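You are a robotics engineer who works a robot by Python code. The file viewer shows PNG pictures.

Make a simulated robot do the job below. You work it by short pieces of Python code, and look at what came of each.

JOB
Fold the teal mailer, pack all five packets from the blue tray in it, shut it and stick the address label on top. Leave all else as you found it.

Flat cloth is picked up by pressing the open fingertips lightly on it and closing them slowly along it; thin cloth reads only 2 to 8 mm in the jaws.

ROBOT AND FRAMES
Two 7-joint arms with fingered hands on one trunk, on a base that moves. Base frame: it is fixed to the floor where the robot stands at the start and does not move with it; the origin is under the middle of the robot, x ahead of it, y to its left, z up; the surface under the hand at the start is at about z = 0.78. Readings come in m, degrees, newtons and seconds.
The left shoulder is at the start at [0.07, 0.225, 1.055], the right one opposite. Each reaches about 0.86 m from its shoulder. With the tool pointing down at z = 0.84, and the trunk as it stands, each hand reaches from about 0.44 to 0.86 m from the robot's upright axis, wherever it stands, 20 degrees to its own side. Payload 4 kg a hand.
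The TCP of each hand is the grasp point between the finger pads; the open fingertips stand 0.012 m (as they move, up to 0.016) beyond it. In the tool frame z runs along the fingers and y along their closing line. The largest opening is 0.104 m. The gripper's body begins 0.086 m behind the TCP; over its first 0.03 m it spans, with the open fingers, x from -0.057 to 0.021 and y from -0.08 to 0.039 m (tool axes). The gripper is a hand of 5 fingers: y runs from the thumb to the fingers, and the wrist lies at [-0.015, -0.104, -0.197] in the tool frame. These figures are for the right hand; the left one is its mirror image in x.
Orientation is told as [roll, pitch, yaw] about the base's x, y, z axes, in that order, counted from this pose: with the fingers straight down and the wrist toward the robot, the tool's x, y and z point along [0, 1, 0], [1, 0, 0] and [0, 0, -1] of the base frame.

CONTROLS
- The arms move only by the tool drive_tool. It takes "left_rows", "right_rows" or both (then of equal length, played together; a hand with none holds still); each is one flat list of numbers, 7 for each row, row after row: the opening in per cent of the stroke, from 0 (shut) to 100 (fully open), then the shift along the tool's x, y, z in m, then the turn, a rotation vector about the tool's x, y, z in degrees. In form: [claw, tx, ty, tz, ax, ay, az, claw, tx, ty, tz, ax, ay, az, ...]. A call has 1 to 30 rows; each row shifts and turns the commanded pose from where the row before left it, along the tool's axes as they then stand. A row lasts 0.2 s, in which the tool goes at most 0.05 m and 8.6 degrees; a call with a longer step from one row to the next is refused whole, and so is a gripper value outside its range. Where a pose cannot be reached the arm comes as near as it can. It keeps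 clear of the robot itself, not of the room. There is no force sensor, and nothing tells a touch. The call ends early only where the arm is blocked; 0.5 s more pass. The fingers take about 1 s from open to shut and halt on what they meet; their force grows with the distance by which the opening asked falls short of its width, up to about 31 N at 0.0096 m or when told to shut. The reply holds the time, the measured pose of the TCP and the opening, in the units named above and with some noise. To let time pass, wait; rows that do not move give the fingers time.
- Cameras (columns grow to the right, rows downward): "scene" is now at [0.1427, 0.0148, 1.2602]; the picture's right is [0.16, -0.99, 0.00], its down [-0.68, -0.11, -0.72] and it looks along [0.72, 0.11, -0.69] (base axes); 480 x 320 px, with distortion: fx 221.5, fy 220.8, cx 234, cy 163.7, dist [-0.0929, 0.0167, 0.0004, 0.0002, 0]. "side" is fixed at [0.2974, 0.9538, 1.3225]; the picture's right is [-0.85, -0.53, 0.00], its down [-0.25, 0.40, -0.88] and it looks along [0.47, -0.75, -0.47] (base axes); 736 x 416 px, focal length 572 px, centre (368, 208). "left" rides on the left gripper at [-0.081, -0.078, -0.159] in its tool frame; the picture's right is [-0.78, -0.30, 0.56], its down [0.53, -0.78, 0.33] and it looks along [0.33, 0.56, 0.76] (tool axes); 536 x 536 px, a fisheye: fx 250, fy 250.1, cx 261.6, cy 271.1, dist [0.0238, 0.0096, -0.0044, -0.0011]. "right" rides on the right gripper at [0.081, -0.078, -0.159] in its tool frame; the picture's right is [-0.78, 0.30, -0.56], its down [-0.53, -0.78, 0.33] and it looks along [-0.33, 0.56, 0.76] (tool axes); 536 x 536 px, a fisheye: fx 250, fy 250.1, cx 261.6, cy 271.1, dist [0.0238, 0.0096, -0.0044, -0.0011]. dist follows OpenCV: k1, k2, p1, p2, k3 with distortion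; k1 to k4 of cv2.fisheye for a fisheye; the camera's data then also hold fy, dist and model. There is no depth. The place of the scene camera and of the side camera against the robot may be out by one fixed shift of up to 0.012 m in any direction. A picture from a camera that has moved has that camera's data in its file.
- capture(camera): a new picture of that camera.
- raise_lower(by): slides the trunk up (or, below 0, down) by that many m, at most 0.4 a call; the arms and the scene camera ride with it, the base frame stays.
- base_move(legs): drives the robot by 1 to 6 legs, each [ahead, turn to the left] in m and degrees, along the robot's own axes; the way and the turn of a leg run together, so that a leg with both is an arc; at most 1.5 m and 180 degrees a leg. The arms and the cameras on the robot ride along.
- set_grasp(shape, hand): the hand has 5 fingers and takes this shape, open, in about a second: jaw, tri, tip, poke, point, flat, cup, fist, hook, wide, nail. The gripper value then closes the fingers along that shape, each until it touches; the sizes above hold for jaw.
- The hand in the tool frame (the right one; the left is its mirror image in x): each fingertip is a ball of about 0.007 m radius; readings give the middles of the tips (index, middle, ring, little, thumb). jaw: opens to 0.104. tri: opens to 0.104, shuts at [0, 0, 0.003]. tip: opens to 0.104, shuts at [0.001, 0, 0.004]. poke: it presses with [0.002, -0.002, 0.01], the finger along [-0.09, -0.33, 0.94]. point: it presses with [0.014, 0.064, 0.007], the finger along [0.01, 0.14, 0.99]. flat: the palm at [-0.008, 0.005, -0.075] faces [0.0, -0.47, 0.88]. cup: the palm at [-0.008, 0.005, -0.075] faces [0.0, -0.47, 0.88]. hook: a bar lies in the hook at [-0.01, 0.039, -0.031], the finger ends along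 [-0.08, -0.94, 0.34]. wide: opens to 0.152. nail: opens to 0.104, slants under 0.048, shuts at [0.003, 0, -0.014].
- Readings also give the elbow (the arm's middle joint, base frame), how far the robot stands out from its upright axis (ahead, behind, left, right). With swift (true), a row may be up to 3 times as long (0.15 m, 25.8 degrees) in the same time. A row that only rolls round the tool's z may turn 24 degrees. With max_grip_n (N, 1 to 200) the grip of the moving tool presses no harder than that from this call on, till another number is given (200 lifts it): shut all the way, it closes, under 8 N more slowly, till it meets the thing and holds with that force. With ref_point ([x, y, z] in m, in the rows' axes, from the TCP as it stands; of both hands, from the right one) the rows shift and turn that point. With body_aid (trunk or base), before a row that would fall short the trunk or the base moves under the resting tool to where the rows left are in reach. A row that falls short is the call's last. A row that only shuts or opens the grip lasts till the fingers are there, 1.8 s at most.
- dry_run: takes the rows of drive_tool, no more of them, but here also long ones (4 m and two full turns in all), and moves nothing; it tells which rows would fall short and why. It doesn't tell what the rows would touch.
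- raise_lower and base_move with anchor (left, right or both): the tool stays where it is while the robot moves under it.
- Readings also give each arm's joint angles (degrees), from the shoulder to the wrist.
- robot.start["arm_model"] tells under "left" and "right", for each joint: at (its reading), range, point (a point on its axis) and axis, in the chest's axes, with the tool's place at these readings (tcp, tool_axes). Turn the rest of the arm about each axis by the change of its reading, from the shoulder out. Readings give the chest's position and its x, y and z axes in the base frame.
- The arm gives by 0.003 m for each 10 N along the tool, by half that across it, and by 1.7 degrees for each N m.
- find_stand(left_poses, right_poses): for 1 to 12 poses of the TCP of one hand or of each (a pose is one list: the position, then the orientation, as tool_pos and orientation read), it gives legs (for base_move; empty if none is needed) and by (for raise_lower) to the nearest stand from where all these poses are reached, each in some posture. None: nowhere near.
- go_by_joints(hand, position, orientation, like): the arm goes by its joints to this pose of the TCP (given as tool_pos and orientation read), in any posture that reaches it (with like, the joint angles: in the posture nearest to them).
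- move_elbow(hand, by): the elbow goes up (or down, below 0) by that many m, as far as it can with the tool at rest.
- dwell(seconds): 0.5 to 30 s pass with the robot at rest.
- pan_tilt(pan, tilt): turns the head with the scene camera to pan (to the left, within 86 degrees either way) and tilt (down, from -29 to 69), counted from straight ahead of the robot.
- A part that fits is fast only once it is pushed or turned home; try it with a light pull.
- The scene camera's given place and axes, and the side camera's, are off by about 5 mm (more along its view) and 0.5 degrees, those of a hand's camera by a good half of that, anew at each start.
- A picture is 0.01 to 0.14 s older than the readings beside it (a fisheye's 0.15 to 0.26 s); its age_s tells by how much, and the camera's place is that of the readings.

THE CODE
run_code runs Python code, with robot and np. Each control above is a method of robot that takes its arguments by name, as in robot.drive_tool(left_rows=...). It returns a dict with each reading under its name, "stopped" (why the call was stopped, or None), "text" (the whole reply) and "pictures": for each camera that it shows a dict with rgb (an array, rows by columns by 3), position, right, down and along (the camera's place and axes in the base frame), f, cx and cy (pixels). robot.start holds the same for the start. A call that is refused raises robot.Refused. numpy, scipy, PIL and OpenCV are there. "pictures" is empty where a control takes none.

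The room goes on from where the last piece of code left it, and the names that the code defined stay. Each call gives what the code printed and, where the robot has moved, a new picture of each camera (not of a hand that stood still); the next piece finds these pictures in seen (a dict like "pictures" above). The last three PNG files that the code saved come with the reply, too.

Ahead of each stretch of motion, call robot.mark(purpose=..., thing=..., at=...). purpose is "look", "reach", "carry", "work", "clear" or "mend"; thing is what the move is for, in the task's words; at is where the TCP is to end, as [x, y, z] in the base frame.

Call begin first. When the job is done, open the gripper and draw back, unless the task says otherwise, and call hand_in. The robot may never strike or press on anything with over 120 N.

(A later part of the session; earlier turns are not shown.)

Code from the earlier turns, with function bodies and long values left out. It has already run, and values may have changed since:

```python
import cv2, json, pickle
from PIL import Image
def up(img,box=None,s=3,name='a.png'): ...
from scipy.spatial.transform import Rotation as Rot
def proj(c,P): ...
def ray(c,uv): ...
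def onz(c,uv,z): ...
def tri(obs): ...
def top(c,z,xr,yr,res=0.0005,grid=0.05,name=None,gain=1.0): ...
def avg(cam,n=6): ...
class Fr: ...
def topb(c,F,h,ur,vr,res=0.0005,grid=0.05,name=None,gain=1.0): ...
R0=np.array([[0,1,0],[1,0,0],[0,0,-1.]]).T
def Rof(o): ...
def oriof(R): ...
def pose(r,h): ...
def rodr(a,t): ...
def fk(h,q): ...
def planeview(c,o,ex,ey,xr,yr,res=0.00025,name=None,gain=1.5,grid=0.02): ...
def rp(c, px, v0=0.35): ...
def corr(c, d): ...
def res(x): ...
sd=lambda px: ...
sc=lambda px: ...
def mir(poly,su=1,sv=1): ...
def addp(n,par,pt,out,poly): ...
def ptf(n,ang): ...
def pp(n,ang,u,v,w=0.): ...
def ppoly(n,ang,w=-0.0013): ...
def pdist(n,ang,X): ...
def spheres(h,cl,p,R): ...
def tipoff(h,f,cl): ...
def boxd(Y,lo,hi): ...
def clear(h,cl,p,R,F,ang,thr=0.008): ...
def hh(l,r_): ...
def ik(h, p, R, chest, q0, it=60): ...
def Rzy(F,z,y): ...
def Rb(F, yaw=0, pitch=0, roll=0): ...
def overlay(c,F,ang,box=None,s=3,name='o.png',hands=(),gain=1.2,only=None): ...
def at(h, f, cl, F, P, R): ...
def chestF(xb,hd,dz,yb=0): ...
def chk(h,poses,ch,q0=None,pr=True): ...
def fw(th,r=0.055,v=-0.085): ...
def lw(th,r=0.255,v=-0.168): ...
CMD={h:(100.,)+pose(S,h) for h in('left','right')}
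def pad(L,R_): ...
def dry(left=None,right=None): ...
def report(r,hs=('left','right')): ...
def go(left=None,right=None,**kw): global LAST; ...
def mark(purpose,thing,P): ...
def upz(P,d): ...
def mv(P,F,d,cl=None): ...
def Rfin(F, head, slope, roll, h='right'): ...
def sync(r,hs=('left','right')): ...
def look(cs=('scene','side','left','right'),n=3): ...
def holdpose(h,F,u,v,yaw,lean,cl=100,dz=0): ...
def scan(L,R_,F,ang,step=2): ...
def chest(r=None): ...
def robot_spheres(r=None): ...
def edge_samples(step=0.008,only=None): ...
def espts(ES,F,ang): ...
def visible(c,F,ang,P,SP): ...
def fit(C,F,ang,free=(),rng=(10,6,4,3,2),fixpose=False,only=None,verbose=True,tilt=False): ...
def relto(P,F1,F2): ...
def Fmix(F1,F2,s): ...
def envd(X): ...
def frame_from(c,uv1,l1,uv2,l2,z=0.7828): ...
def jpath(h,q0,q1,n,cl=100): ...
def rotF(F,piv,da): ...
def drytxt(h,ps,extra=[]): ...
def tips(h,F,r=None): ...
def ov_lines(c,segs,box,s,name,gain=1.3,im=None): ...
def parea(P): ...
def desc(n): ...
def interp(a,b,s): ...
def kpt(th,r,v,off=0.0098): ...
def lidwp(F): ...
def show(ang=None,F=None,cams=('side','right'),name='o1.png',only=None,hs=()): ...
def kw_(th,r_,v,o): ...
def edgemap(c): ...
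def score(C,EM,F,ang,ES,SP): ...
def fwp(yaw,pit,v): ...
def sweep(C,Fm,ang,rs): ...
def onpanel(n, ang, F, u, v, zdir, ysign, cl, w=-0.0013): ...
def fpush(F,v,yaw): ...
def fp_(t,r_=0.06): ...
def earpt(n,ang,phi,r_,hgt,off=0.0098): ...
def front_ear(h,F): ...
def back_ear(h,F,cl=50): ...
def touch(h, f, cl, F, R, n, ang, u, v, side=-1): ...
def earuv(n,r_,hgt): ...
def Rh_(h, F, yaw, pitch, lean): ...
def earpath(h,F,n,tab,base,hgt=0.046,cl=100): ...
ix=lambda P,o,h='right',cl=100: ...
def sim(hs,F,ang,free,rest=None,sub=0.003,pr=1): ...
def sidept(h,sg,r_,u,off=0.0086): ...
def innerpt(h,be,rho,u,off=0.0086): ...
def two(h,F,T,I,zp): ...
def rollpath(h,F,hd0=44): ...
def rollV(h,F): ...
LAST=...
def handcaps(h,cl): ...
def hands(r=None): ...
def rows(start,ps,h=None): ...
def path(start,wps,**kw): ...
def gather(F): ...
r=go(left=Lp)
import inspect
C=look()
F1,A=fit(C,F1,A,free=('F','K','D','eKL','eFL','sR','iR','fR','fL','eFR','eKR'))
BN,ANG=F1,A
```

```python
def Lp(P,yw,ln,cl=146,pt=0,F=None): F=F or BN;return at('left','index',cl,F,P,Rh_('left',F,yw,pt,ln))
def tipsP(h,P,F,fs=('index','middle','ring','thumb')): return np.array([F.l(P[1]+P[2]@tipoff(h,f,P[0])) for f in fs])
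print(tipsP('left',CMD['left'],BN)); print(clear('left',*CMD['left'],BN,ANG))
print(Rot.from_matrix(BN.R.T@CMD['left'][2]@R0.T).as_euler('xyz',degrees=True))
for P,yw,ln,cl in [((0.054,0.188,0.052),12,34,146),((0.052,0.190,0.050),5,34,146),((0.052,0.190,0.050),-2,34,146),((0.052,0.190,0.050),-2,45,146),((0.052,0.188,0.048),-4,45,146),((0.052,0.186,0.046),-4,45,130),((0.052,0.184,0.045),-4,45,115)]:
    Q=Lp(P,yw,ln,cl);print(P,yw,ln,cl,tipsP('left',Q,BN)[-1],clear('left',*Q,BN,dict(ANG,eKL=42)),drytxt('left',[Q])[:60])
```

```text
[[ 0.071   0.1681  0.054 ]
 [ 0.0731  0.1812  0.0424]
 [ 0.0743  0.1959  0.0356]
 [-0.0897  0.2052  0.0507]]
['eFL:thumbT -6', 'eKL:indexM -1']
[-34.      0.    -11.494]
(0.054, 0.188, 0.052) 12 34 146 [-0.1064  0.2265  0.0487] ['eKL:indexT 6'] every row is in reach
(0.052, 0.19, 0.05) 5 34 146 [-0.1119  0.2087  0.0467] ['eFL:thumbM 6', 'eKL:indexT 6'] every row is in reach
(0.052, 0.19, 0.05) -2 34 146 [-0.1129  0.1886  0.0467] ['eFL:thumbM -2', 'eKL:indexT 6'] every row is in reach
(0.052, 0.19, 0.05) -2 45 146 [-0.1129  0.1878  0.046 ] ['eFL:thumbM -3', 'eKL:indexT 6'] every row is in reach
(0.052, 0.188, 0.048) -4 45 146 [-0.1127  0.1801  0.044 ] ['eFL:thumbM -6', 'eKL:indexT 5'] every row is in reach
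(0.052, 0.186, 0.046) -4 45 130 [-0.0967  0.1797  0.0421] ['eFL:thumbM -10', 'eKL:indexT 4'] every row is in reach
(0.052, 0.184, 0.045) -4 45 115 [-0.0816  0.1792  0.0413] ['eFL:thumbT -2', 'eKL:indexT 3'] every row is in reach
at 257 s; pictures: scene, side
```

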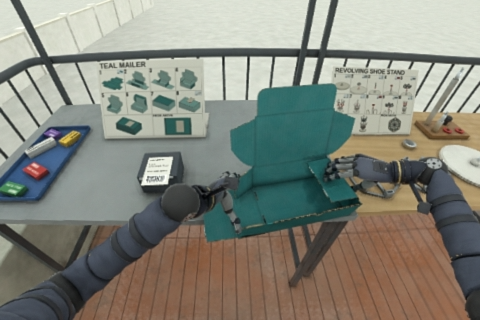

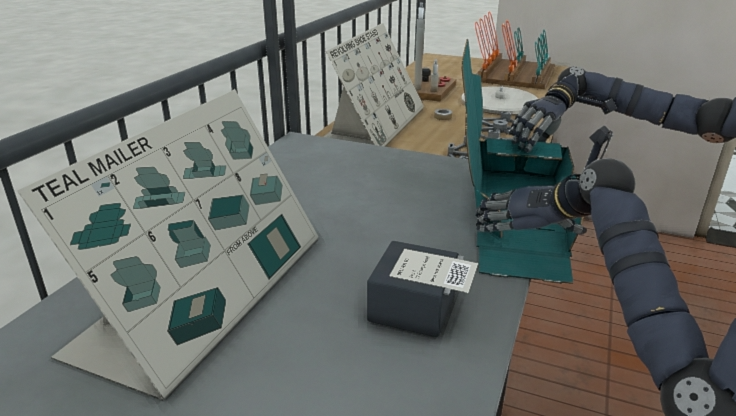

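```python
for cl in (146,118,86,60):
    print(cl,[(n,np.round(a,3),np.round(b,3),r) for n,a,b,r in handcaps('left',cl) if n[:5] in('thumb','index')])
def earfit(P,F,ang,n,W=None):
    # smallest ear angle at which the hand is clear
    X,r,N=spheres('left',*P);X=F.l(X)
    for e in np.arange(150,-20,-1.):
        a=dict(ang,**{n:e}); d=pdist(n,a,X)-r
        k=[i for i,s in enumerate(N) if (s[:5]=='thumb')==(n[1]=='F') and s!='palm']
        if d[k].min()<0: i=k[d[k].argmin()];return e,N[i],np.round(X[i],3)
    return None
up_=dict(ANG,F=88,K=88)
Qs=[Lp((0.056,0.189,0.053),13,34),Lp((0.047,0.185,0.053),4,34),Lp((0.044,0.180,0.053),-2,30),Lp((0.048,0.174,0.052),-3,26,122),Lp((0.052,0.168,0.050),-3,22,100),Lp((0.052,0.164,0.046),-3,20,86)]
for Q in Qs: print(tipsP('left',Q,BN)[-1],earfit(Q,BN,ANG,'eFL'),earfit(Q,BN,ANG,'eKL'),'|',earfit(Q,BN,up_,'eFL'),earfit(Q,BN,up_,'eKL'),[c for c in clear('left',*Q,BN,up_) if c[0]!='e'])
print(drytxt('left',Qs))
```

```text
146 [('indexT', array([-0.006,  0.082, -0.014]), array([-0.006,  0.075, -0.029]), 0.0072), ('indexM', array([-0.006,  0.075, -0.029]), array([-0.006,  0.059, -0.045]), 0.0085), ('indexP', array([-0.006,  0.059, -0.045]), array([-0.012,  0.031, -0.076]), 0.01), ('thumbT', array([-0.001, -0.083, -0.013]), array([-0.   , -0.073, -0.027]), 0.0072), ('thumbM', array([-0.   , -0.073, -0.027]), array([-0.004, -0.054, -0.05 ]), 0.0095), ('thumbP', array([-0.004, -0.054, -0.05 ]), array([-0.005, -0.027, -0.08 ]), 0.016)]
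118 [('indexT', array([-0.006,  0.068, -0.004]), array([-0.006,  0.065, -0.02 ]), 0.0072), ('indexM', array([-0.006,  0.065, -0.02 ]), array([-0.008,  0.055, -0.04 ]), 0.0085), ('indexP', array([-0.008,  0.055, -0.04 ]), array([-0.012,  0.031, -0.076]), 0.01), ('thumbT', array([-0.   , -0.069, -0.004]), array([-0.   , -0.063, -0.019]), 0.0072), ('thumbM', array([-0.   , -0.063, -0.019]), array([-0.004, -0.049, -0.046]), 0.0095), ('thumbP', array([-0.004, -0.049, -0.046]), array([-0.005, -0.027, -0.08 ]), 0.016)]
86 [('indexT', array([-0.006,  0.052,  0.003]), array([-0.006,  0.053, -0.013]), 0.0072), ('indexM', array([-0.006,  0.053, -0.013]), array([-0.009,  0.049, -0.035]), 0.0085), ('indexP', array([-0.009,  0.049, -0.035]), array([-0.012,  0.031, -0.076]), 0.01), ('thumbT', array([-0.   , -0.052,  0.002]), array([-0.   , -0.05 , -0.014]), 0.0072), ('thumbM', array([-0.   , -0.05 , -0.014]), array([-0.004, -0.043, -0.043]), 0.0095), ('thumbP', array([-0.004, -0.043, -0.043]), array([-0.005, -0.027, -0.08 ]), 0.016)]
60 [('indexT', array([-0.006,  0.038,  0.003]), array([-0.006,  0.042, -0.012]), 0.0072), ('indexM', array([-0.006,  0.042, -0.012]), array([-0.009,  0.043, -0.033]), 0.0085), ('indexP', array([-0.009,  0.043, -0.033]), array([-0.012,  0.031, -0.076]), 0.01), ('thumbT', array([-0.   , -0.039,  0.002]), array([-0.   , -0.04 , -0.013]), 0.0072), ('thumbM', array([-0.   , -0.04 , -0.013]), array([-0.004, -0.038, -0.042]), 0.0095), ('thumbP', array([-0.004, -0.038, -0.042]), array([-0.005, -0.027, -0.08 ]), 0.016)]
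[-0.1037  0.2303  0.0497] None (np.float64(35.0), 'indexT', array([0.056, 0.189, 0.053])) | None (np.float64(31.0), 'indexT', array([0.056, 0.189, 0.053])) []
[-0.1172  0.2008  0.0497] (np.float64(-5.0), 'thumbM', array([-0.107,  0.209,  0.06 ])) (np.float64(42.0), 'indexT', array([0.047, 0.185, 0.053])) | (np.float64(-11.0), 'thumbM', array([-0.107,  0.209,  0.06 ])) (np.float64(39.0), 'indexT', array([0.047, 0.185, 0.053])) []
[-0.121   0.1788  0.05  ] (np.float64(-1.0), 'thumbM', array([-0.102,  0.191,  0.072])) (np.float64(47.0), 'indexT', array([0.039, 0.185, 0.062])) | (np.float64(-8.0), 'thumbM', array([-0.102,  0.191,  0.072])) (np.float64(44.0), 'indexT', array([0.039, 0.185, 0.062])) []
[-0.0928  0.1719  0.0498] (np.float64(24.0), 'thumbM', array([-0.08 ,  0.184,  0.076])) (np.float64(48.0), 'indexT', array([0.048, 0.174, 0.052])) | (np.float64(15.0), 'thumbM', array([-0.08 ,  0.184,  0.076])) (np.float64(45.0), 'indexT', array([0.048, 0.174, 0.052])) []
[-0.0666  0.1677  0.0487] (np.float64(44.0), 'thumbM', array([-0.06 ,  0.176,  0.073])) (np.float64(50.0), 'indexT', array([0.052, 0.168, 0.05 ])) | (np.float64(37.0), 'thumbM', array([-0.06 ,  0.176,  0.073])) (np.float64(47.0), 'indexT', array([0.052, 0.168, 0.05 ])) []
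[-0.0522  0.1645  0.0449] (np.float64(54.0), 'thumbM', array([-0.048,  0.172,  0.069])) (np.float64(53.0), 'indexT', array([0.052, 0.164, 0.046])) | (np.float64(49.0), 'thumbT', array([-0.052,  0.165,  0.045])) (np.float64(50.0), 'indexT', array([0.052, 0.164, 0.046])) []
every row is in reach
at 257 s; pictures: scene, side
```

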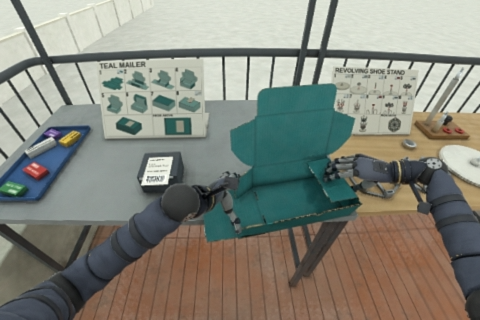

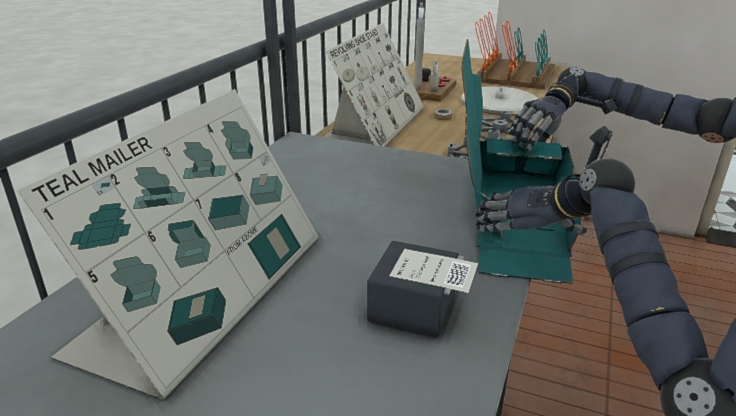

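```python
mark('work','left ears: squeeze to stand the front and back walls upright',Qs[4])
pl=path(CMD['left'],Qs[:5],v=0.016,w=5,dc=14);print(len(pl))
go(left=pl)
C=look();F2,A=fit(C,BN,dict(ANG,eKL=48,eFL=40),free=('F','K','D','eKL','eFL','sR','iR','eFR','eKR'))
show(A,F2,('left','scene'),'a.png',hs=hands());show(A,F2,('side','right'),'b.png',hs=hands())
```

```text
9
t 259.1 rows 9
left pos [0.5346 0.0407 0.8342] err mm [ 0.2 -2.   0.9] rot 0.4 w 0.1355 q [ 30.  16. -44. 120.   4. -98.  79.] elb [0.2686, 0.3045, 0.8433]
right pos [ 0.6239 -0.2135  0.8514] err mm [ 3.3 -0.5  0.8] rot 0.2 w 0.0656 q [ 42.  36. -24.  67. 112. -81. -89.] elb [0.2892, -0.4146, 0.9252]
fit [ 0.5947 -0.1152  0.7828] yaw 23.7 {'F': np.float64(83.1), 'K': np.float64(83.8), 'D': np.float64(-5.2), 'eKL': np.float64(44.9), 'eFL': np.float64(55.3), 'sR': np.float64(93.8), 'iR': np.float64(43.7), 'eFR': np.float64(83.4), 'eKR': np.float64(85.5)} med res 0.24 {'scene': 329, 'side': 341, 'left': 259, 'right': 205}
at 261 s; pictures: scene, right, left, side, a.png, b.png
```

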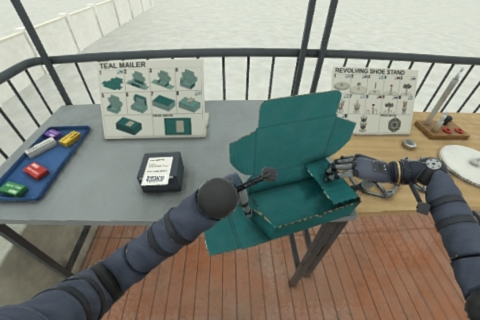

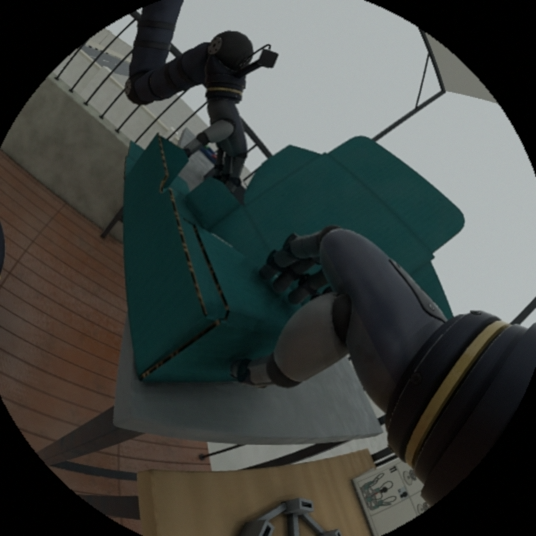

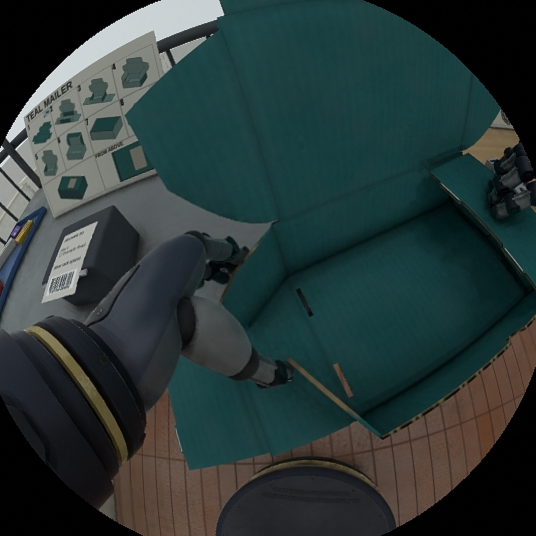

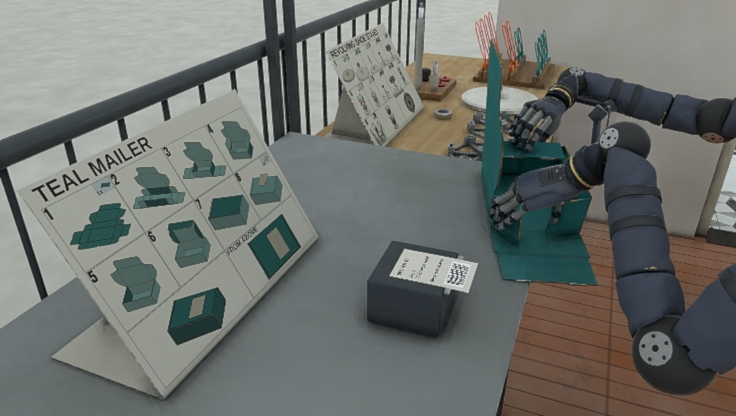

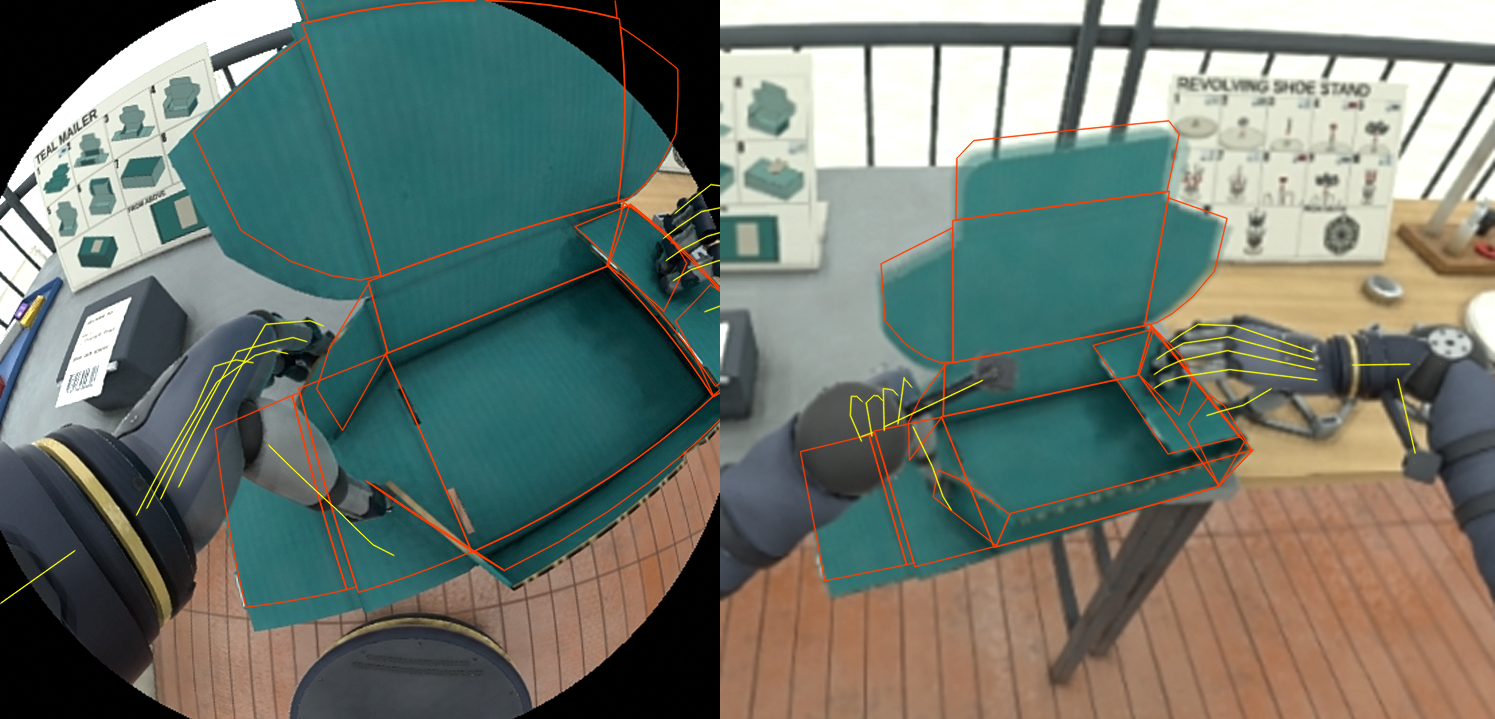

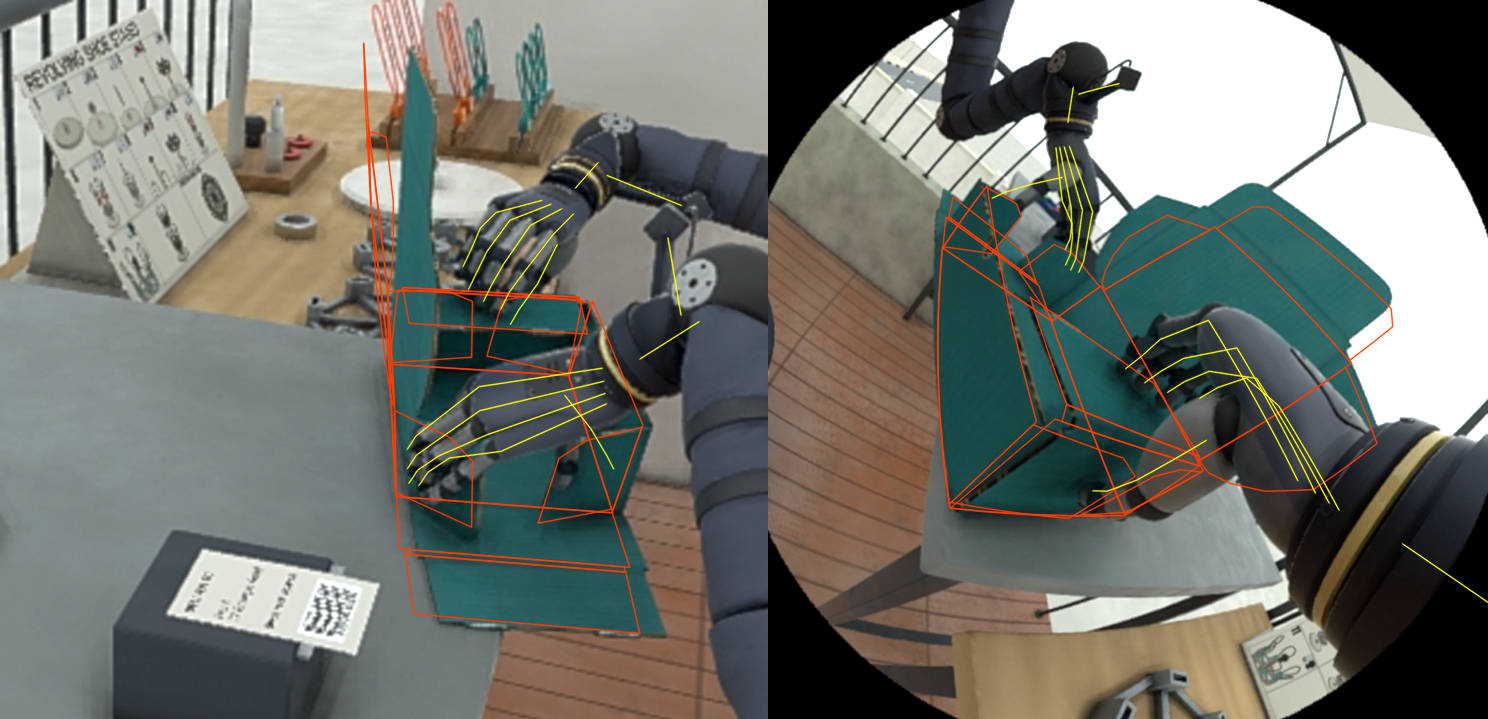

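```python
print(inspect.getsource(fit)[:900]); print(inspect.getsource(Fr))
r=robot.capture(camera='side'); print(r['time'],r.get('left_width'))
C=look()
F3,A=fit(C,F2,dict(A,D=0,K=83),free=('F','K','eKL','eFL','sR','iR'),tilt=True,rng=(24,16,10,6,4,3))
F3,A=fit(C,F3,A,free=('F','K','D','eKL','eFL','sR','iR','eFR','eKR'),tilt=True)
print(Rot.from_matrix(F3.R).as_euler('xyz',degrees=True))
show(A,F3,('left','scene'),'a.png');show(A,F3,('side','right'),'b.png')
```

```text
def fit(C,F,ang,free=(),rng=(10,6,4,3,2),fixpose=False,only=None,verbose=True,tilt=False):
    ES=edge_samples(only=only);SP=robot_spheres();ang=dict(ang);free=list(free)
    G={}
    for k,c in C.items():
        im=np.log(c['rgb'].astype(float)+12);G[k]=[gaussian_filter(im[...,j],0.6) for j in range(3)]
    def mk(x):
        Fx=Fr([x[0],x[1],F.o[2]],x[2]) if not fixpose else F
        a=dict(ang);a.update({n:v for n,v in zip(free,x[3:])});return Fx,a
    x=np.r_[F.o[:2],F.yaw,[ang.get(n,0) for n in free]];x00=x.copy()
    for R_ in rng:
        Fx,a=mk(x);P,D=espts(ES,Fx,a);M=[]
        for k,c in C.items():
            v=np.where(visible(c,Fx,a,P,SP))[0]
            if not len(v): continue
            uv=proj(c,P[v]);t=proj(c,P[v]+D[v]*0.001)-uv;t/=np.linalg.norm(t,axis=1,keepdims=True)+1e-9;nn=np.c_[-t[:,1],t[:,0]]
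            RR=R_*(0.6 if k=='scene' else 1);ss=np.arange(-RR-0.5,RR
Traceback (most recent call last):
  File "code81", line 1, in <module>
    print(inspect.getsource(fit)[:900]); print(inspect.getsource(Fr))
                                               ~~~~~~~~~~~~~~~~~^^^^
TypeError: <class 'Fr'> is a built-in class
at 261 s; pictures: none, as the robot has not moved
```

```python
class Fr6:
    def __init__(s,o,yaw,rx=0,ry=0):
        s.o=np.array(o,float);s.yaw=yaw;s.rx=rx;s.ry=ry;s.R=Rot.from_euler('xyz',[rx,ry,yaw],degrees=True).as_matrix()
    def w(s,p): return np.asarray(p,float)@s.R.T+s.o
    def l(s,p): return (np.asarray(p,float)-s.o)@s.R
src=inspect.getsource(fit)
src6=src.replace('def fit(','def fit6(').replace("Fx=Fr([x[0],x[1],F.o[2]],x[2]) if not fixpose else F","Fx=Fr6([x[0],x[1],x[3]],x[2],x[4],x[5])").replace("x[3:])}","x[6:])}").replace("x=np.r_[F.o[:2],F.yaw,","x=np.r_[F.o[:2],F.yaw,F.o[2],getattr(F,'rx',0),getattr(F,'ry',0),").replace("np.r_[20,20,0.03,","np.r_[20,20,0.03,20,0.03,0.03,").replace("np.r_[0.001,0.001,0.3,","np.r_[0.001,0.001,0.3,0.001,0.3,0.3,").replace("'yaw %.1f'%Fx.yaw","'yaw %.1f rx %.1f ry %.1f'%(Fx.yaw,Fx.rx,Fx.ry)")
exec(src6)
C=look()
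best=None
for ry in(-4,-8):
    F3,A3=fit6(C,Fr6([0.592,-0.116,0.784],25,0,ry),dict(A,D=-2,K=83,F=83),free=('F','K','eKL','eFL'),rng=(16,10,6,4,3))
F3,A3=fit6(C,F3,A3,free=('F','K','D','eKL','eFL','sR','iR','eFR','eKR'))
show(A3,F3,('left','scene'),'a.png');show(A3,F3,('side','right'),'b.png')
```

```text
fit [ 0.5904 -0.115   0.7821] yaw 26.7 rx 0.0 ry -0.1 {'F': np.float64(83.8), 'K': np.float64(87.9), 'eKL': np.float64(31.5), 'eFL': np.float64(61.1)} med res 0.28 {'scene': 435, 'side': 387, 'left': 350, 'right': 369}
fit [ 0.5905 -0.1149  0.7827] yaw 26.7 rx 0.0 ry -0.7 {'F': np.float64(84.0), 'K': np.float64(88.3), 'eKL': np.float64(31.7), 'eFL': np.float64(62.6)} med res 0.22 {'scene': 434, 'side': 389, 'left': 341, 'right': 346}
fit [ 0.5902 -0.1145  0.7819] yaw 26.7 rx 0.1 ry -0.0 {'F': np.float64(83.9), 'K': np.float64(87.6), 'D': np.float64(-0.7), 'eKL': np.float64(32.2), 'eFL': np.float64(63.6), 'sR': np.float64(92.4), 'iR': np.float64(45.2), 'eFR': np.float64(84.1), 'eKR': np.float64(85.4)} med res 0.17 {'scene': 422, 'side': 376, 'left': 328, 'right': 340}
at 261 s; pictures: a.png, b.png
```

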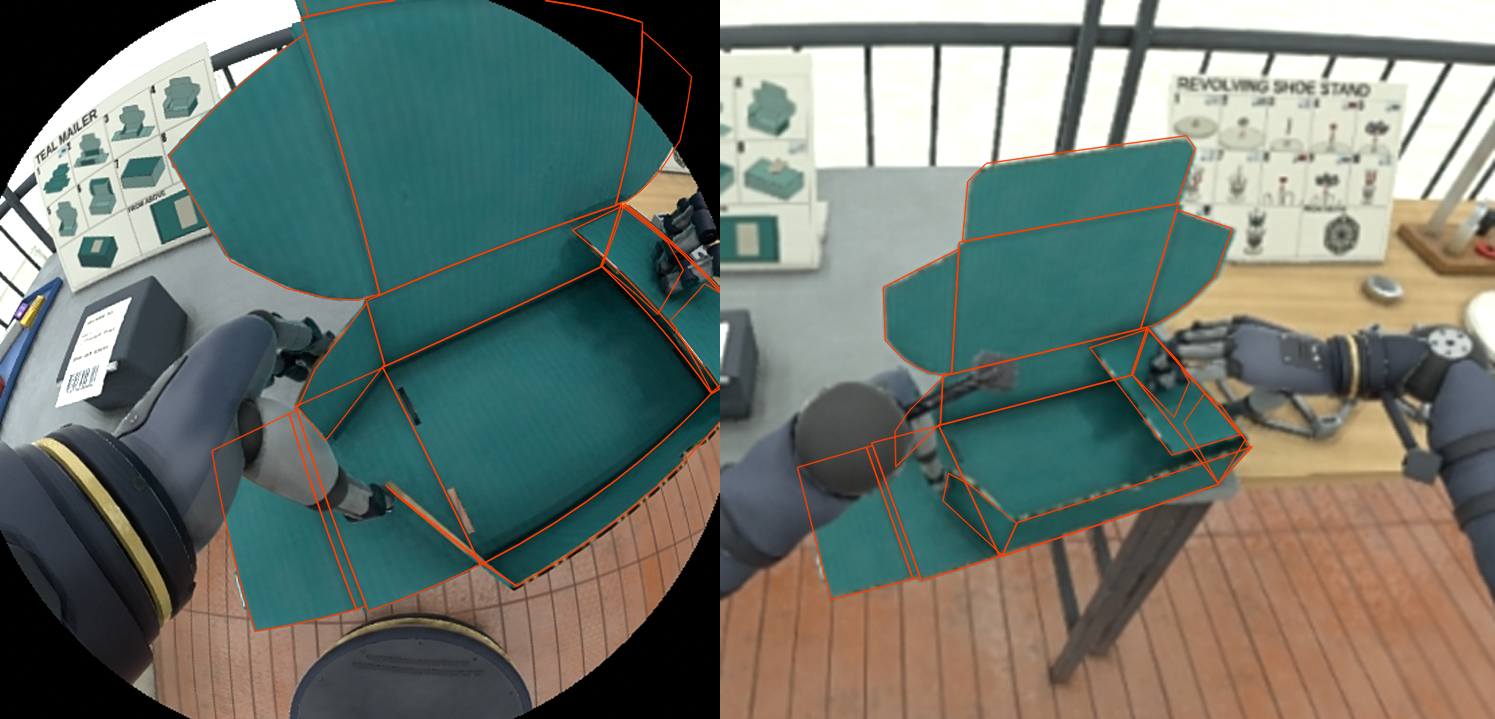

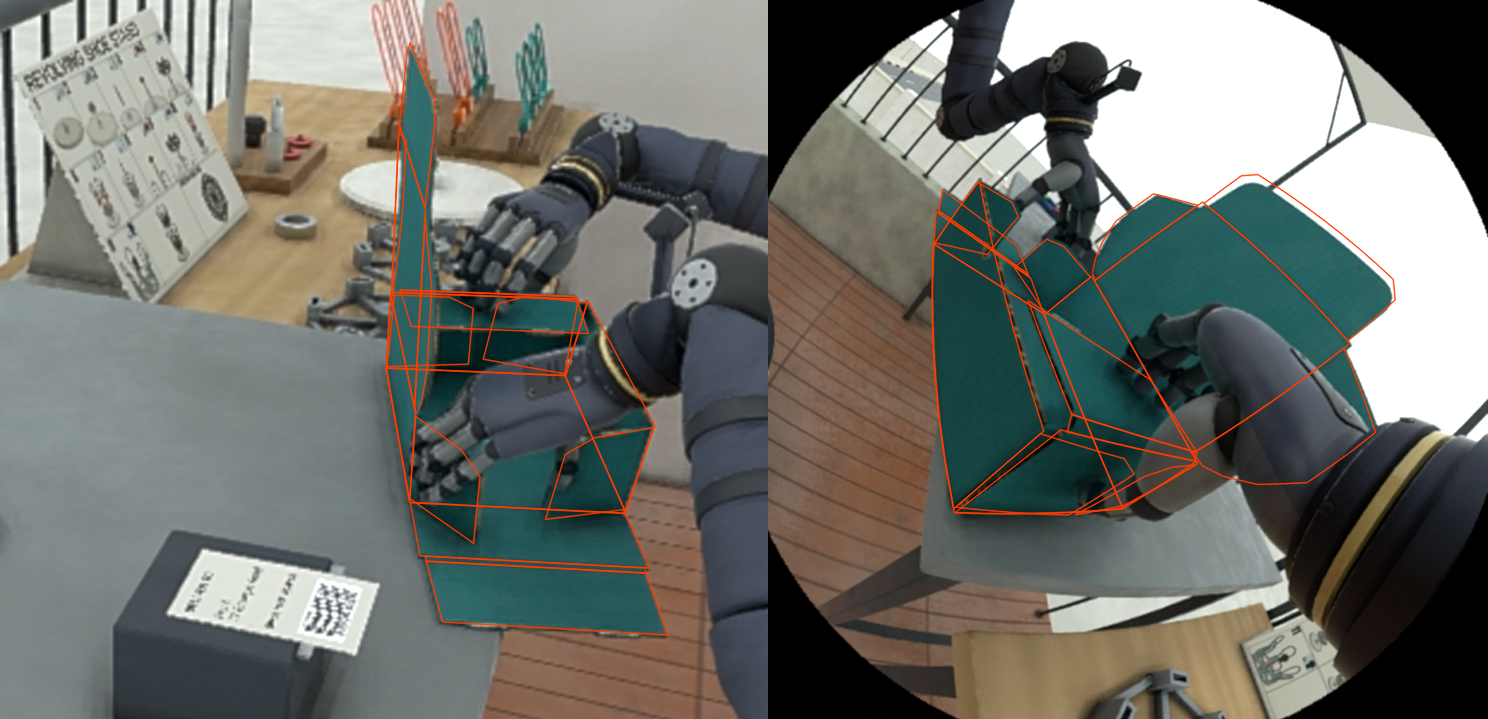

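```python
BN=Fr([0.5903,-0.1147,0.7828],26.7);ANG=A3
r=robot.dry_run(right_rows=[CMD['right'][0],0,0,0,0,0,0]);
print(tips('right',BN));print(tipsP('right',CMD['right'],BN), CMD['right'][0]);print(tipsP('left',CMD['left'],BN))
V=rollV('right',BN)
for v,be in zip(V,(25,58,90,120,148,168)):
    a=dict(ANG,sR=90,tR=be/2,iR=be/2)
    print(be,round(v[0]),tipsP('right',v,BN).round(3).tolist(),clear('right',*v,BN,a),np.round(Rot.from_matrix(CMD['right'][2].T@v[2]).magnitude()*57.3))
print(drytxt('right',V[3:]))
```

```text
[[-0.003  -0.0678  0.0863]
 [ 0.0098 -0.077   0.0881]
 [ 0.0209 -0.0924  0.093 ]
 [ 0.0269 -0.1021  0.107 ]
 [-0.0283 -0.1355  0.043 ]]
[[-0.006  -0.0645  0.0868]
 [ 0.0085 -0.0731  0.0896]
 [ 0.0212 -0.0826  0.0968]
 [-0.0311 -0.1335  0.0427]] 68.04051142013556
[[ 0.0794  0.1562  0.05  ]
 [ 0.0802  0.1715  0.0427]
 [ 0.082   0.1887  0.04  ]
 [-0.0386  0.1679  0.0487]]
25 88 [[0.004, -0.108, 0.142], [0.017, -0.118, 0.137], [0.028, -0.131, 0.135], [-0.046, -0.137, 0.053]] ['eFR:thumbT -1', 'sR:thumbT 1', 'iR:indexT 0'] 40.0
58 79 [[-0.01, -0.079, 0.122], [0.005, -0.087, 0.122], [0.018, -0.098, 0.126], [-0.036, -0.137, 0.049]] ['eFR:thumbT -2', 'sR:thumbT 1', 'iR:indexT 0'] 19.0
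90 68 [[-0.018, -0.065, 0.091], [-0.002, -0.07, 0.094], [0.012, -0.076, 0.101], [-0.028, -0.137, 0.047]] ['eFR:thumbT -3', 'sR:thumbT 1', 'iR:indexT 0'] 12.0
120 53 [[-0.02, -0.069, 0.061], [-0.003, -0.072, 0.063], [0.012, -0.075, 0.07], [-0.021, -0.137, 0.043]] ['eFR:thumbT -4', 'sR:thumbT 1', 'tR:thumbP 6', 'iR:indexT 0'] 26.0
148 34 [[-0.02, -0.087, 0.041], [-0.003, -0.088, 0.043], [0.013, -0.088, 0.049], [-0.016, -0.137, 0.038]] ['eFR:thumbT -4', 'sR:thumbT 1', 'tR:thumbP 5', 'iR:indexT 0'] 36.0
168 19 [[-0.02, -0.102, 0.034], [-0.003, -0.102, 0.035], [0.014, -0.102, 0.04], [-0.014, -0.137, 0.033]] ['eFR:thumbT -4', 'sR:thumbT 1', 'iR:indexT 0'] 41.0
every row is in reach
at 261 s; pictures: scene, side
```

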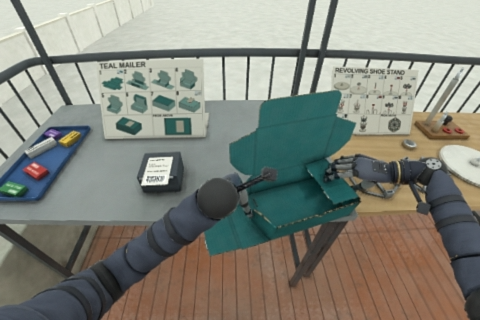

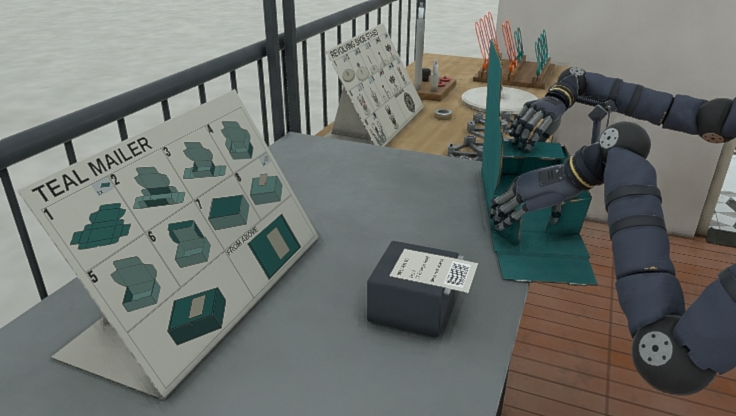

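```python
def rv(h,F,be,rho,tr,ut,ui,zp,off=0.0095):
    s=1 if h=='right' else -1
    return two(h,F,sidept(h,90,tr,ut,off),innerpt(h,be,rho,ui),np.array(zp)*[1,s,1])
V2=[rv('right',BN,108,0.056,0.044,-0.027,-0.006,(0.30,0.28,-1),0.0088),rv('right',BN,126,0.055,0.043,-0.025,-0.009,(0.22,0.1,-1)),rv('right',BN,148,0.050,0.039,-0.021,-0.012,(0.14,0,-1)),rv('right',BN,168,0.047,0.034,-0.018,-0.014,(0.08,0,-1))]
for v,be in zip(V2,(108,126,148,168)):
    a=dict(ANG,sR=90,tR=be/2,iR=be/2)
    print(be,round(v[0]),tipsP('right',v,BN).round(3).tolist(),clear('right',*v,BN,a),np.round(Rot.from_matrix(CMD['right'][2].T@v[2]).magnitude()*57.3))
mark('work','right inner wall: roll over the ears',V2[1])
pr=path(CMD['right'],V2[:2],v=0.008,w=4,dc=4);print(len(pr))
go(right=pr)
C=look();F2,A=fit(C,BN,dict(ANG,tR=60,iR=62),free=('F','K','D','eKL','eFL','sR','iR','tR'))
show(A,F2,('left','scene'),'a.png');show(A,F2,('side','right'),'b.png');print(tips('right',F2))
```

```text
108 62 [[-0.006, -0.066, 0.072], [0.009, -0.073, 0.074], [0.024, -0.08, 0.081], [-0.027, -0.136, 0.043]] ['eFR:thumbT -4', 'sR:thumbT 0', 'tR:thumbP 3', 'iR:middleT -0'] 11.0
126 51 [[-0.009, -0.072, 0.055], [0.007, -0.078, 0.057], [0.022, -0.083, 0.064], [-0.025, -0.137, 0.042]] ['eFR:thumbT -4', 'sR:thumbP 1', 'tR:thumbP 1', 'iR:middleT -2'] 21.0
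148 34 [[-0.012, -0.087, 0.041], [0.004, -0.092, 0.043], [0.02, -0.096, 0.049], [-0.021, -0.137, 0.038]] ['eFR:thumbT -4', 'sR:thumbT 1', 'tR:thumbP 2', 'iR:ringT -4'] 29.0
168 19 [[-0.014, -0.102, 0.034], [0.002, -0.107, 0.035], [0.018, -0.111, 0.04], [-0.018, -0.137, 0.033]] ['eFR:thumbT -4', 'eKR:littleT 6', 'sR:thumbT 1', 'tR:littleM 4', 'iR:littleT -8'] 32.0
6
t 262.4 rows 6
left pos [0.5347 0.0412 0.8344] err mm [ 0.3 -1.5  1.1] rot 0.3 w 0.0874 q [ 30.  16. -44. 120.   4. -98.  79.] elb [0.2673, 0.3047, 0.8454]
right pos [ 0.6261 -0.2167  0.8363] err mm [ 1.6 -1.1  1.7] rot 0.1 w 0.0504 q [ 52.  35. -35.  65.  98. -87. -86.] elb [0.3249, -0.4057, 0.9582]
fit [ 0.5884 -0.1156  0.7828] yaw 27.8 {'F': np.float64(85.5), 'K': np.float64(91.9), 'D': np.float64(-4.0), 'eKL': np.float64(24.9), 'eFL': np.float64(62.1), 'sR': np.float64(92.1), 'iR': np.float64(72.5), 'tR': np.float64(50.9)} med res 0.13 {'scene': 405, 'side': 372, 'left': 297, 'right': 346}
[[-0.0088 -0.0755  0.0552]
 [ 0.0078 -0.08    0.0591]
 [ 0.0225 -0.0883  0.0661]
 [ 0.0321 -0.0966  0.0785]
 [-0.0235 -0.1361  0.0431]]
at 263 s; pictures: scene, right, left, side, a.png, b.png
```

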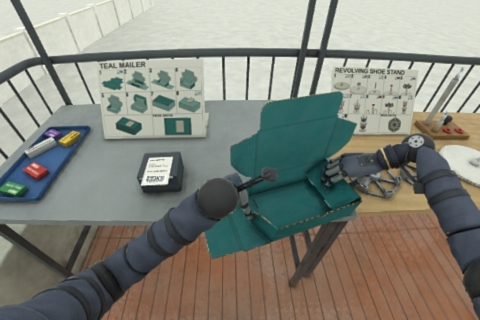

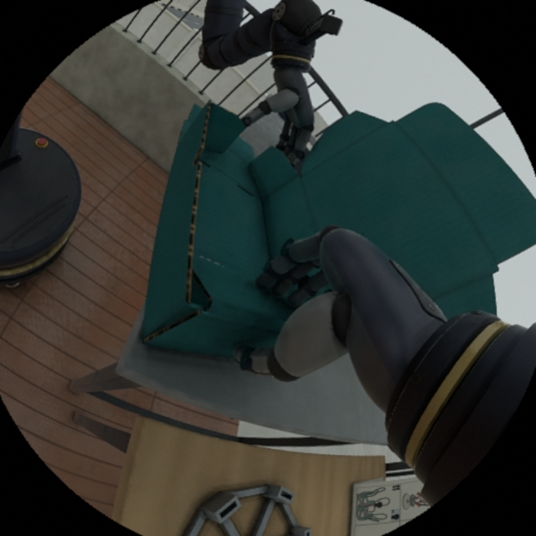

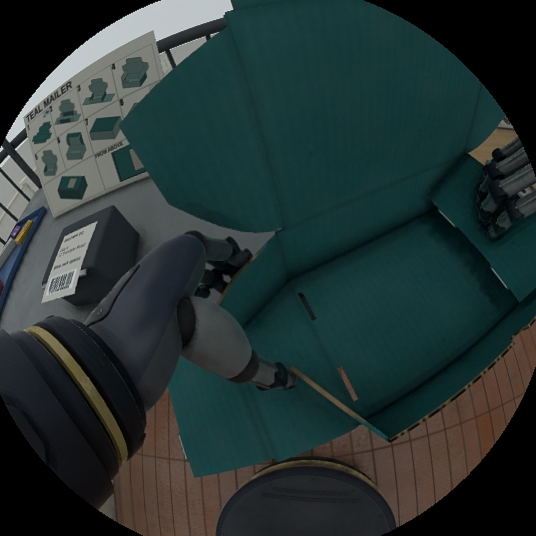

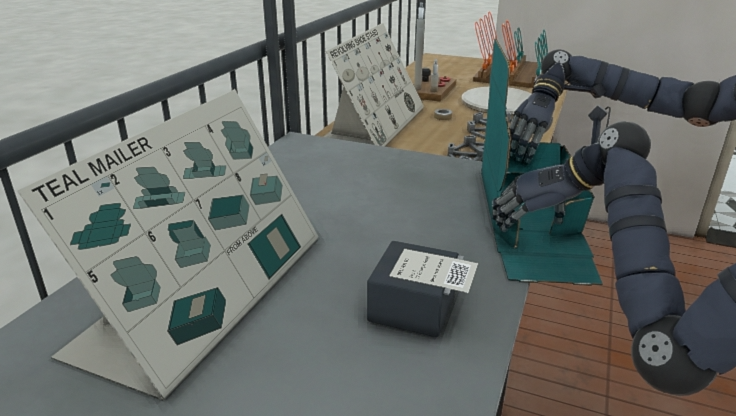

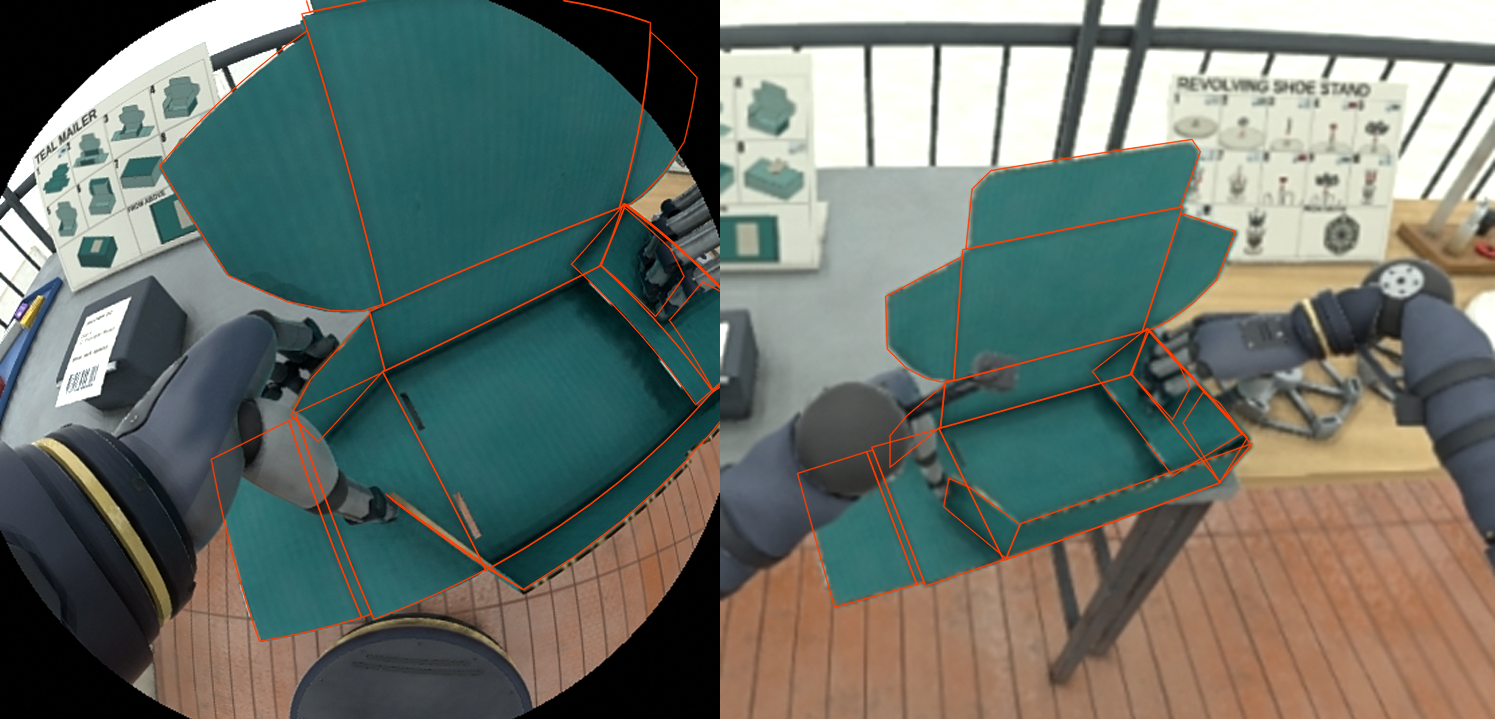

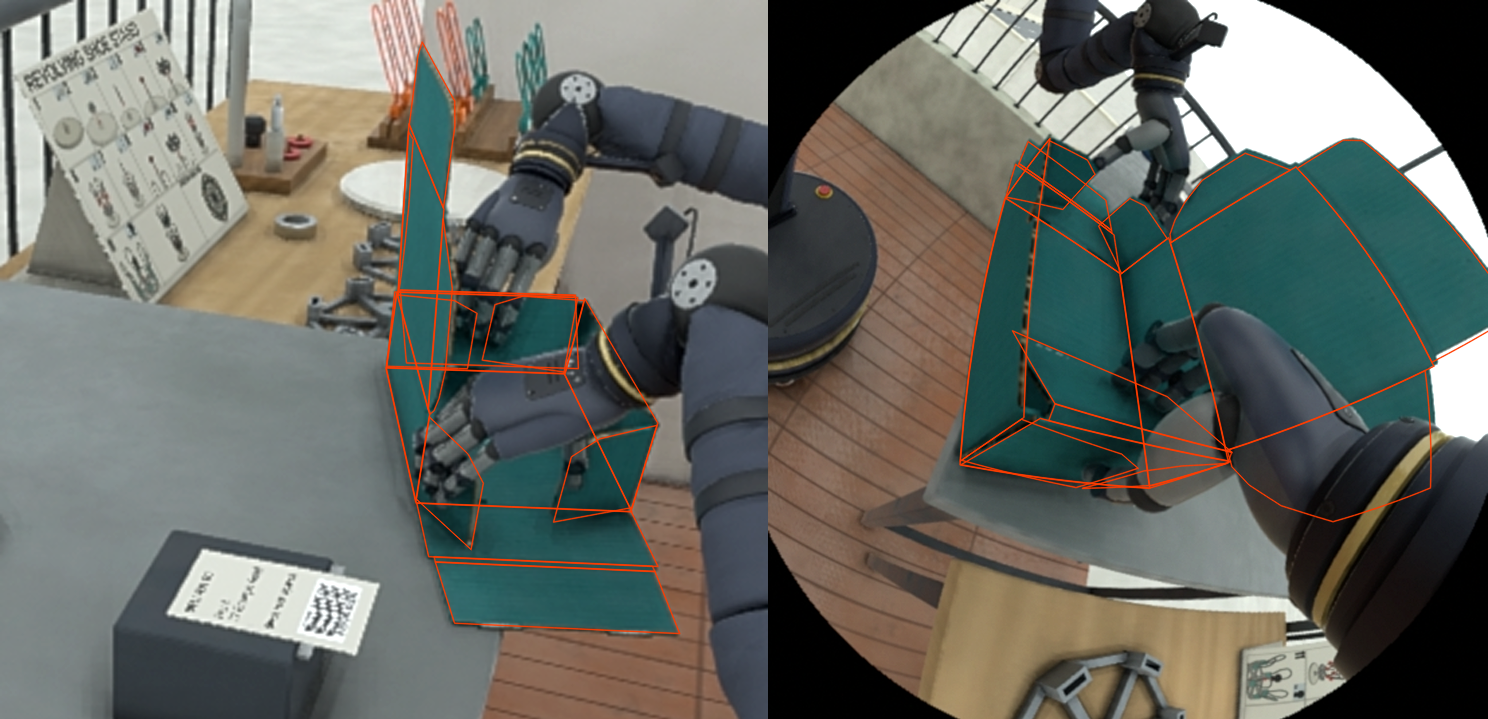

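```python
BN,ANG=F2,A
V2=[rv('right',BN,148,0.051,0.040,-0.021,-0.016,(0.14,0,-1),0.0088),rv('right',BN,166,0.048,0.036,-0.019,-0.018,(0.08,0,-1),0.0088)]
for v,be in zip(V2,(148,166)):
    a=dict(ANG,sR=90,tR=be/2-5,iR=be/2+5)
    print(be,round(v[0]),tipsP('right',v,BN).round(3).tolist(),clear('right',*v,BN,a),np.round(Rot.from_matrix(CMD['right'][2].T@v[2]).magnitude()*57.3))
mark('work','right inner wall: roll down and press against the ears',V2[1])
pr=path(CMD['right'],V2,v=0.008,w=4,dc=4);print(len(pr))
go(right=pr)
C=look();F2,A=fit(C,BN,dict(ANG,tR=80,iR=86),free=('F','K','D','eKL','eFL','sR','iR','tR'))
show(A,F2,('left','scene'),'a.png');show(A,F2,('side','right'),'b.png');print(tips('right',F2))
```

```text
148 34 [[-0.016, -0.086, 0.04], [0.0, -0.09, 0.042], [0.017, -0.093, 0.049], [-0.021, -0.136, 0.039]] ['eFR:thumbT -5', 'sR:thumbT 0', 'tR:thumbP 1', 'iR:middleT -2'] 12.0
166 20 [[-0.018, -0.101, 0.034], [-0.001, -0.104, 0.035], [0.015, -0.106, 0.04], [-0.019, -0.136, 0.035]] ['eFR:thumbT -5', 'sR:thumbT 0', 'tR:thumbP 3', 'iR:ringT -4'] 16.0
8
t 264.9 rows 8
left pos [0.5355 0.0413 0.8345] err mm [ 1.1 -1.4  1.2] rot 0.3 w 0.0883 q [ 30.  16. -44. 120.   4. -98.  79.] elb [0.2673, 0.3047, 0.8454]
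right pos [ 0.6306 -0.23    0.8201] err mm [ 0.8 -2.2 -0.4] rot 0.3 w 0.0252 q [ 61.  31. -44.  56.  90. -96. -91.] elb [0.3575, -0.3839, 0.9873]
fit [ 0.5849 -0.1125  0.7828] yaw 28.0 {'F': np.float64(85.8), 'K': np.float64(92.0), 'D': np.float64(-4.2), 'eKL': np.float64(23.9), 'eFL': np.float64(67.4), 'sR': np.float64(93.3), 'iR': np.float64(123.0), 'tR': np.float64(48.6)} med res 0.15 {'scene': 384, 'side': 368, 'left': 309, 'right': 321}
[[-0.0172 -0.1108  0.0346]
 [-0.0003 -0.1089  0.0356]
 [ 0.016  -0.1105  0.0404]
 [ 0.0298 -0.1134  0.0526]
 [-0.0174 -0.1376  0.0363]]
at 265 s; pictures: scene, right, side, a.png, b.png
```

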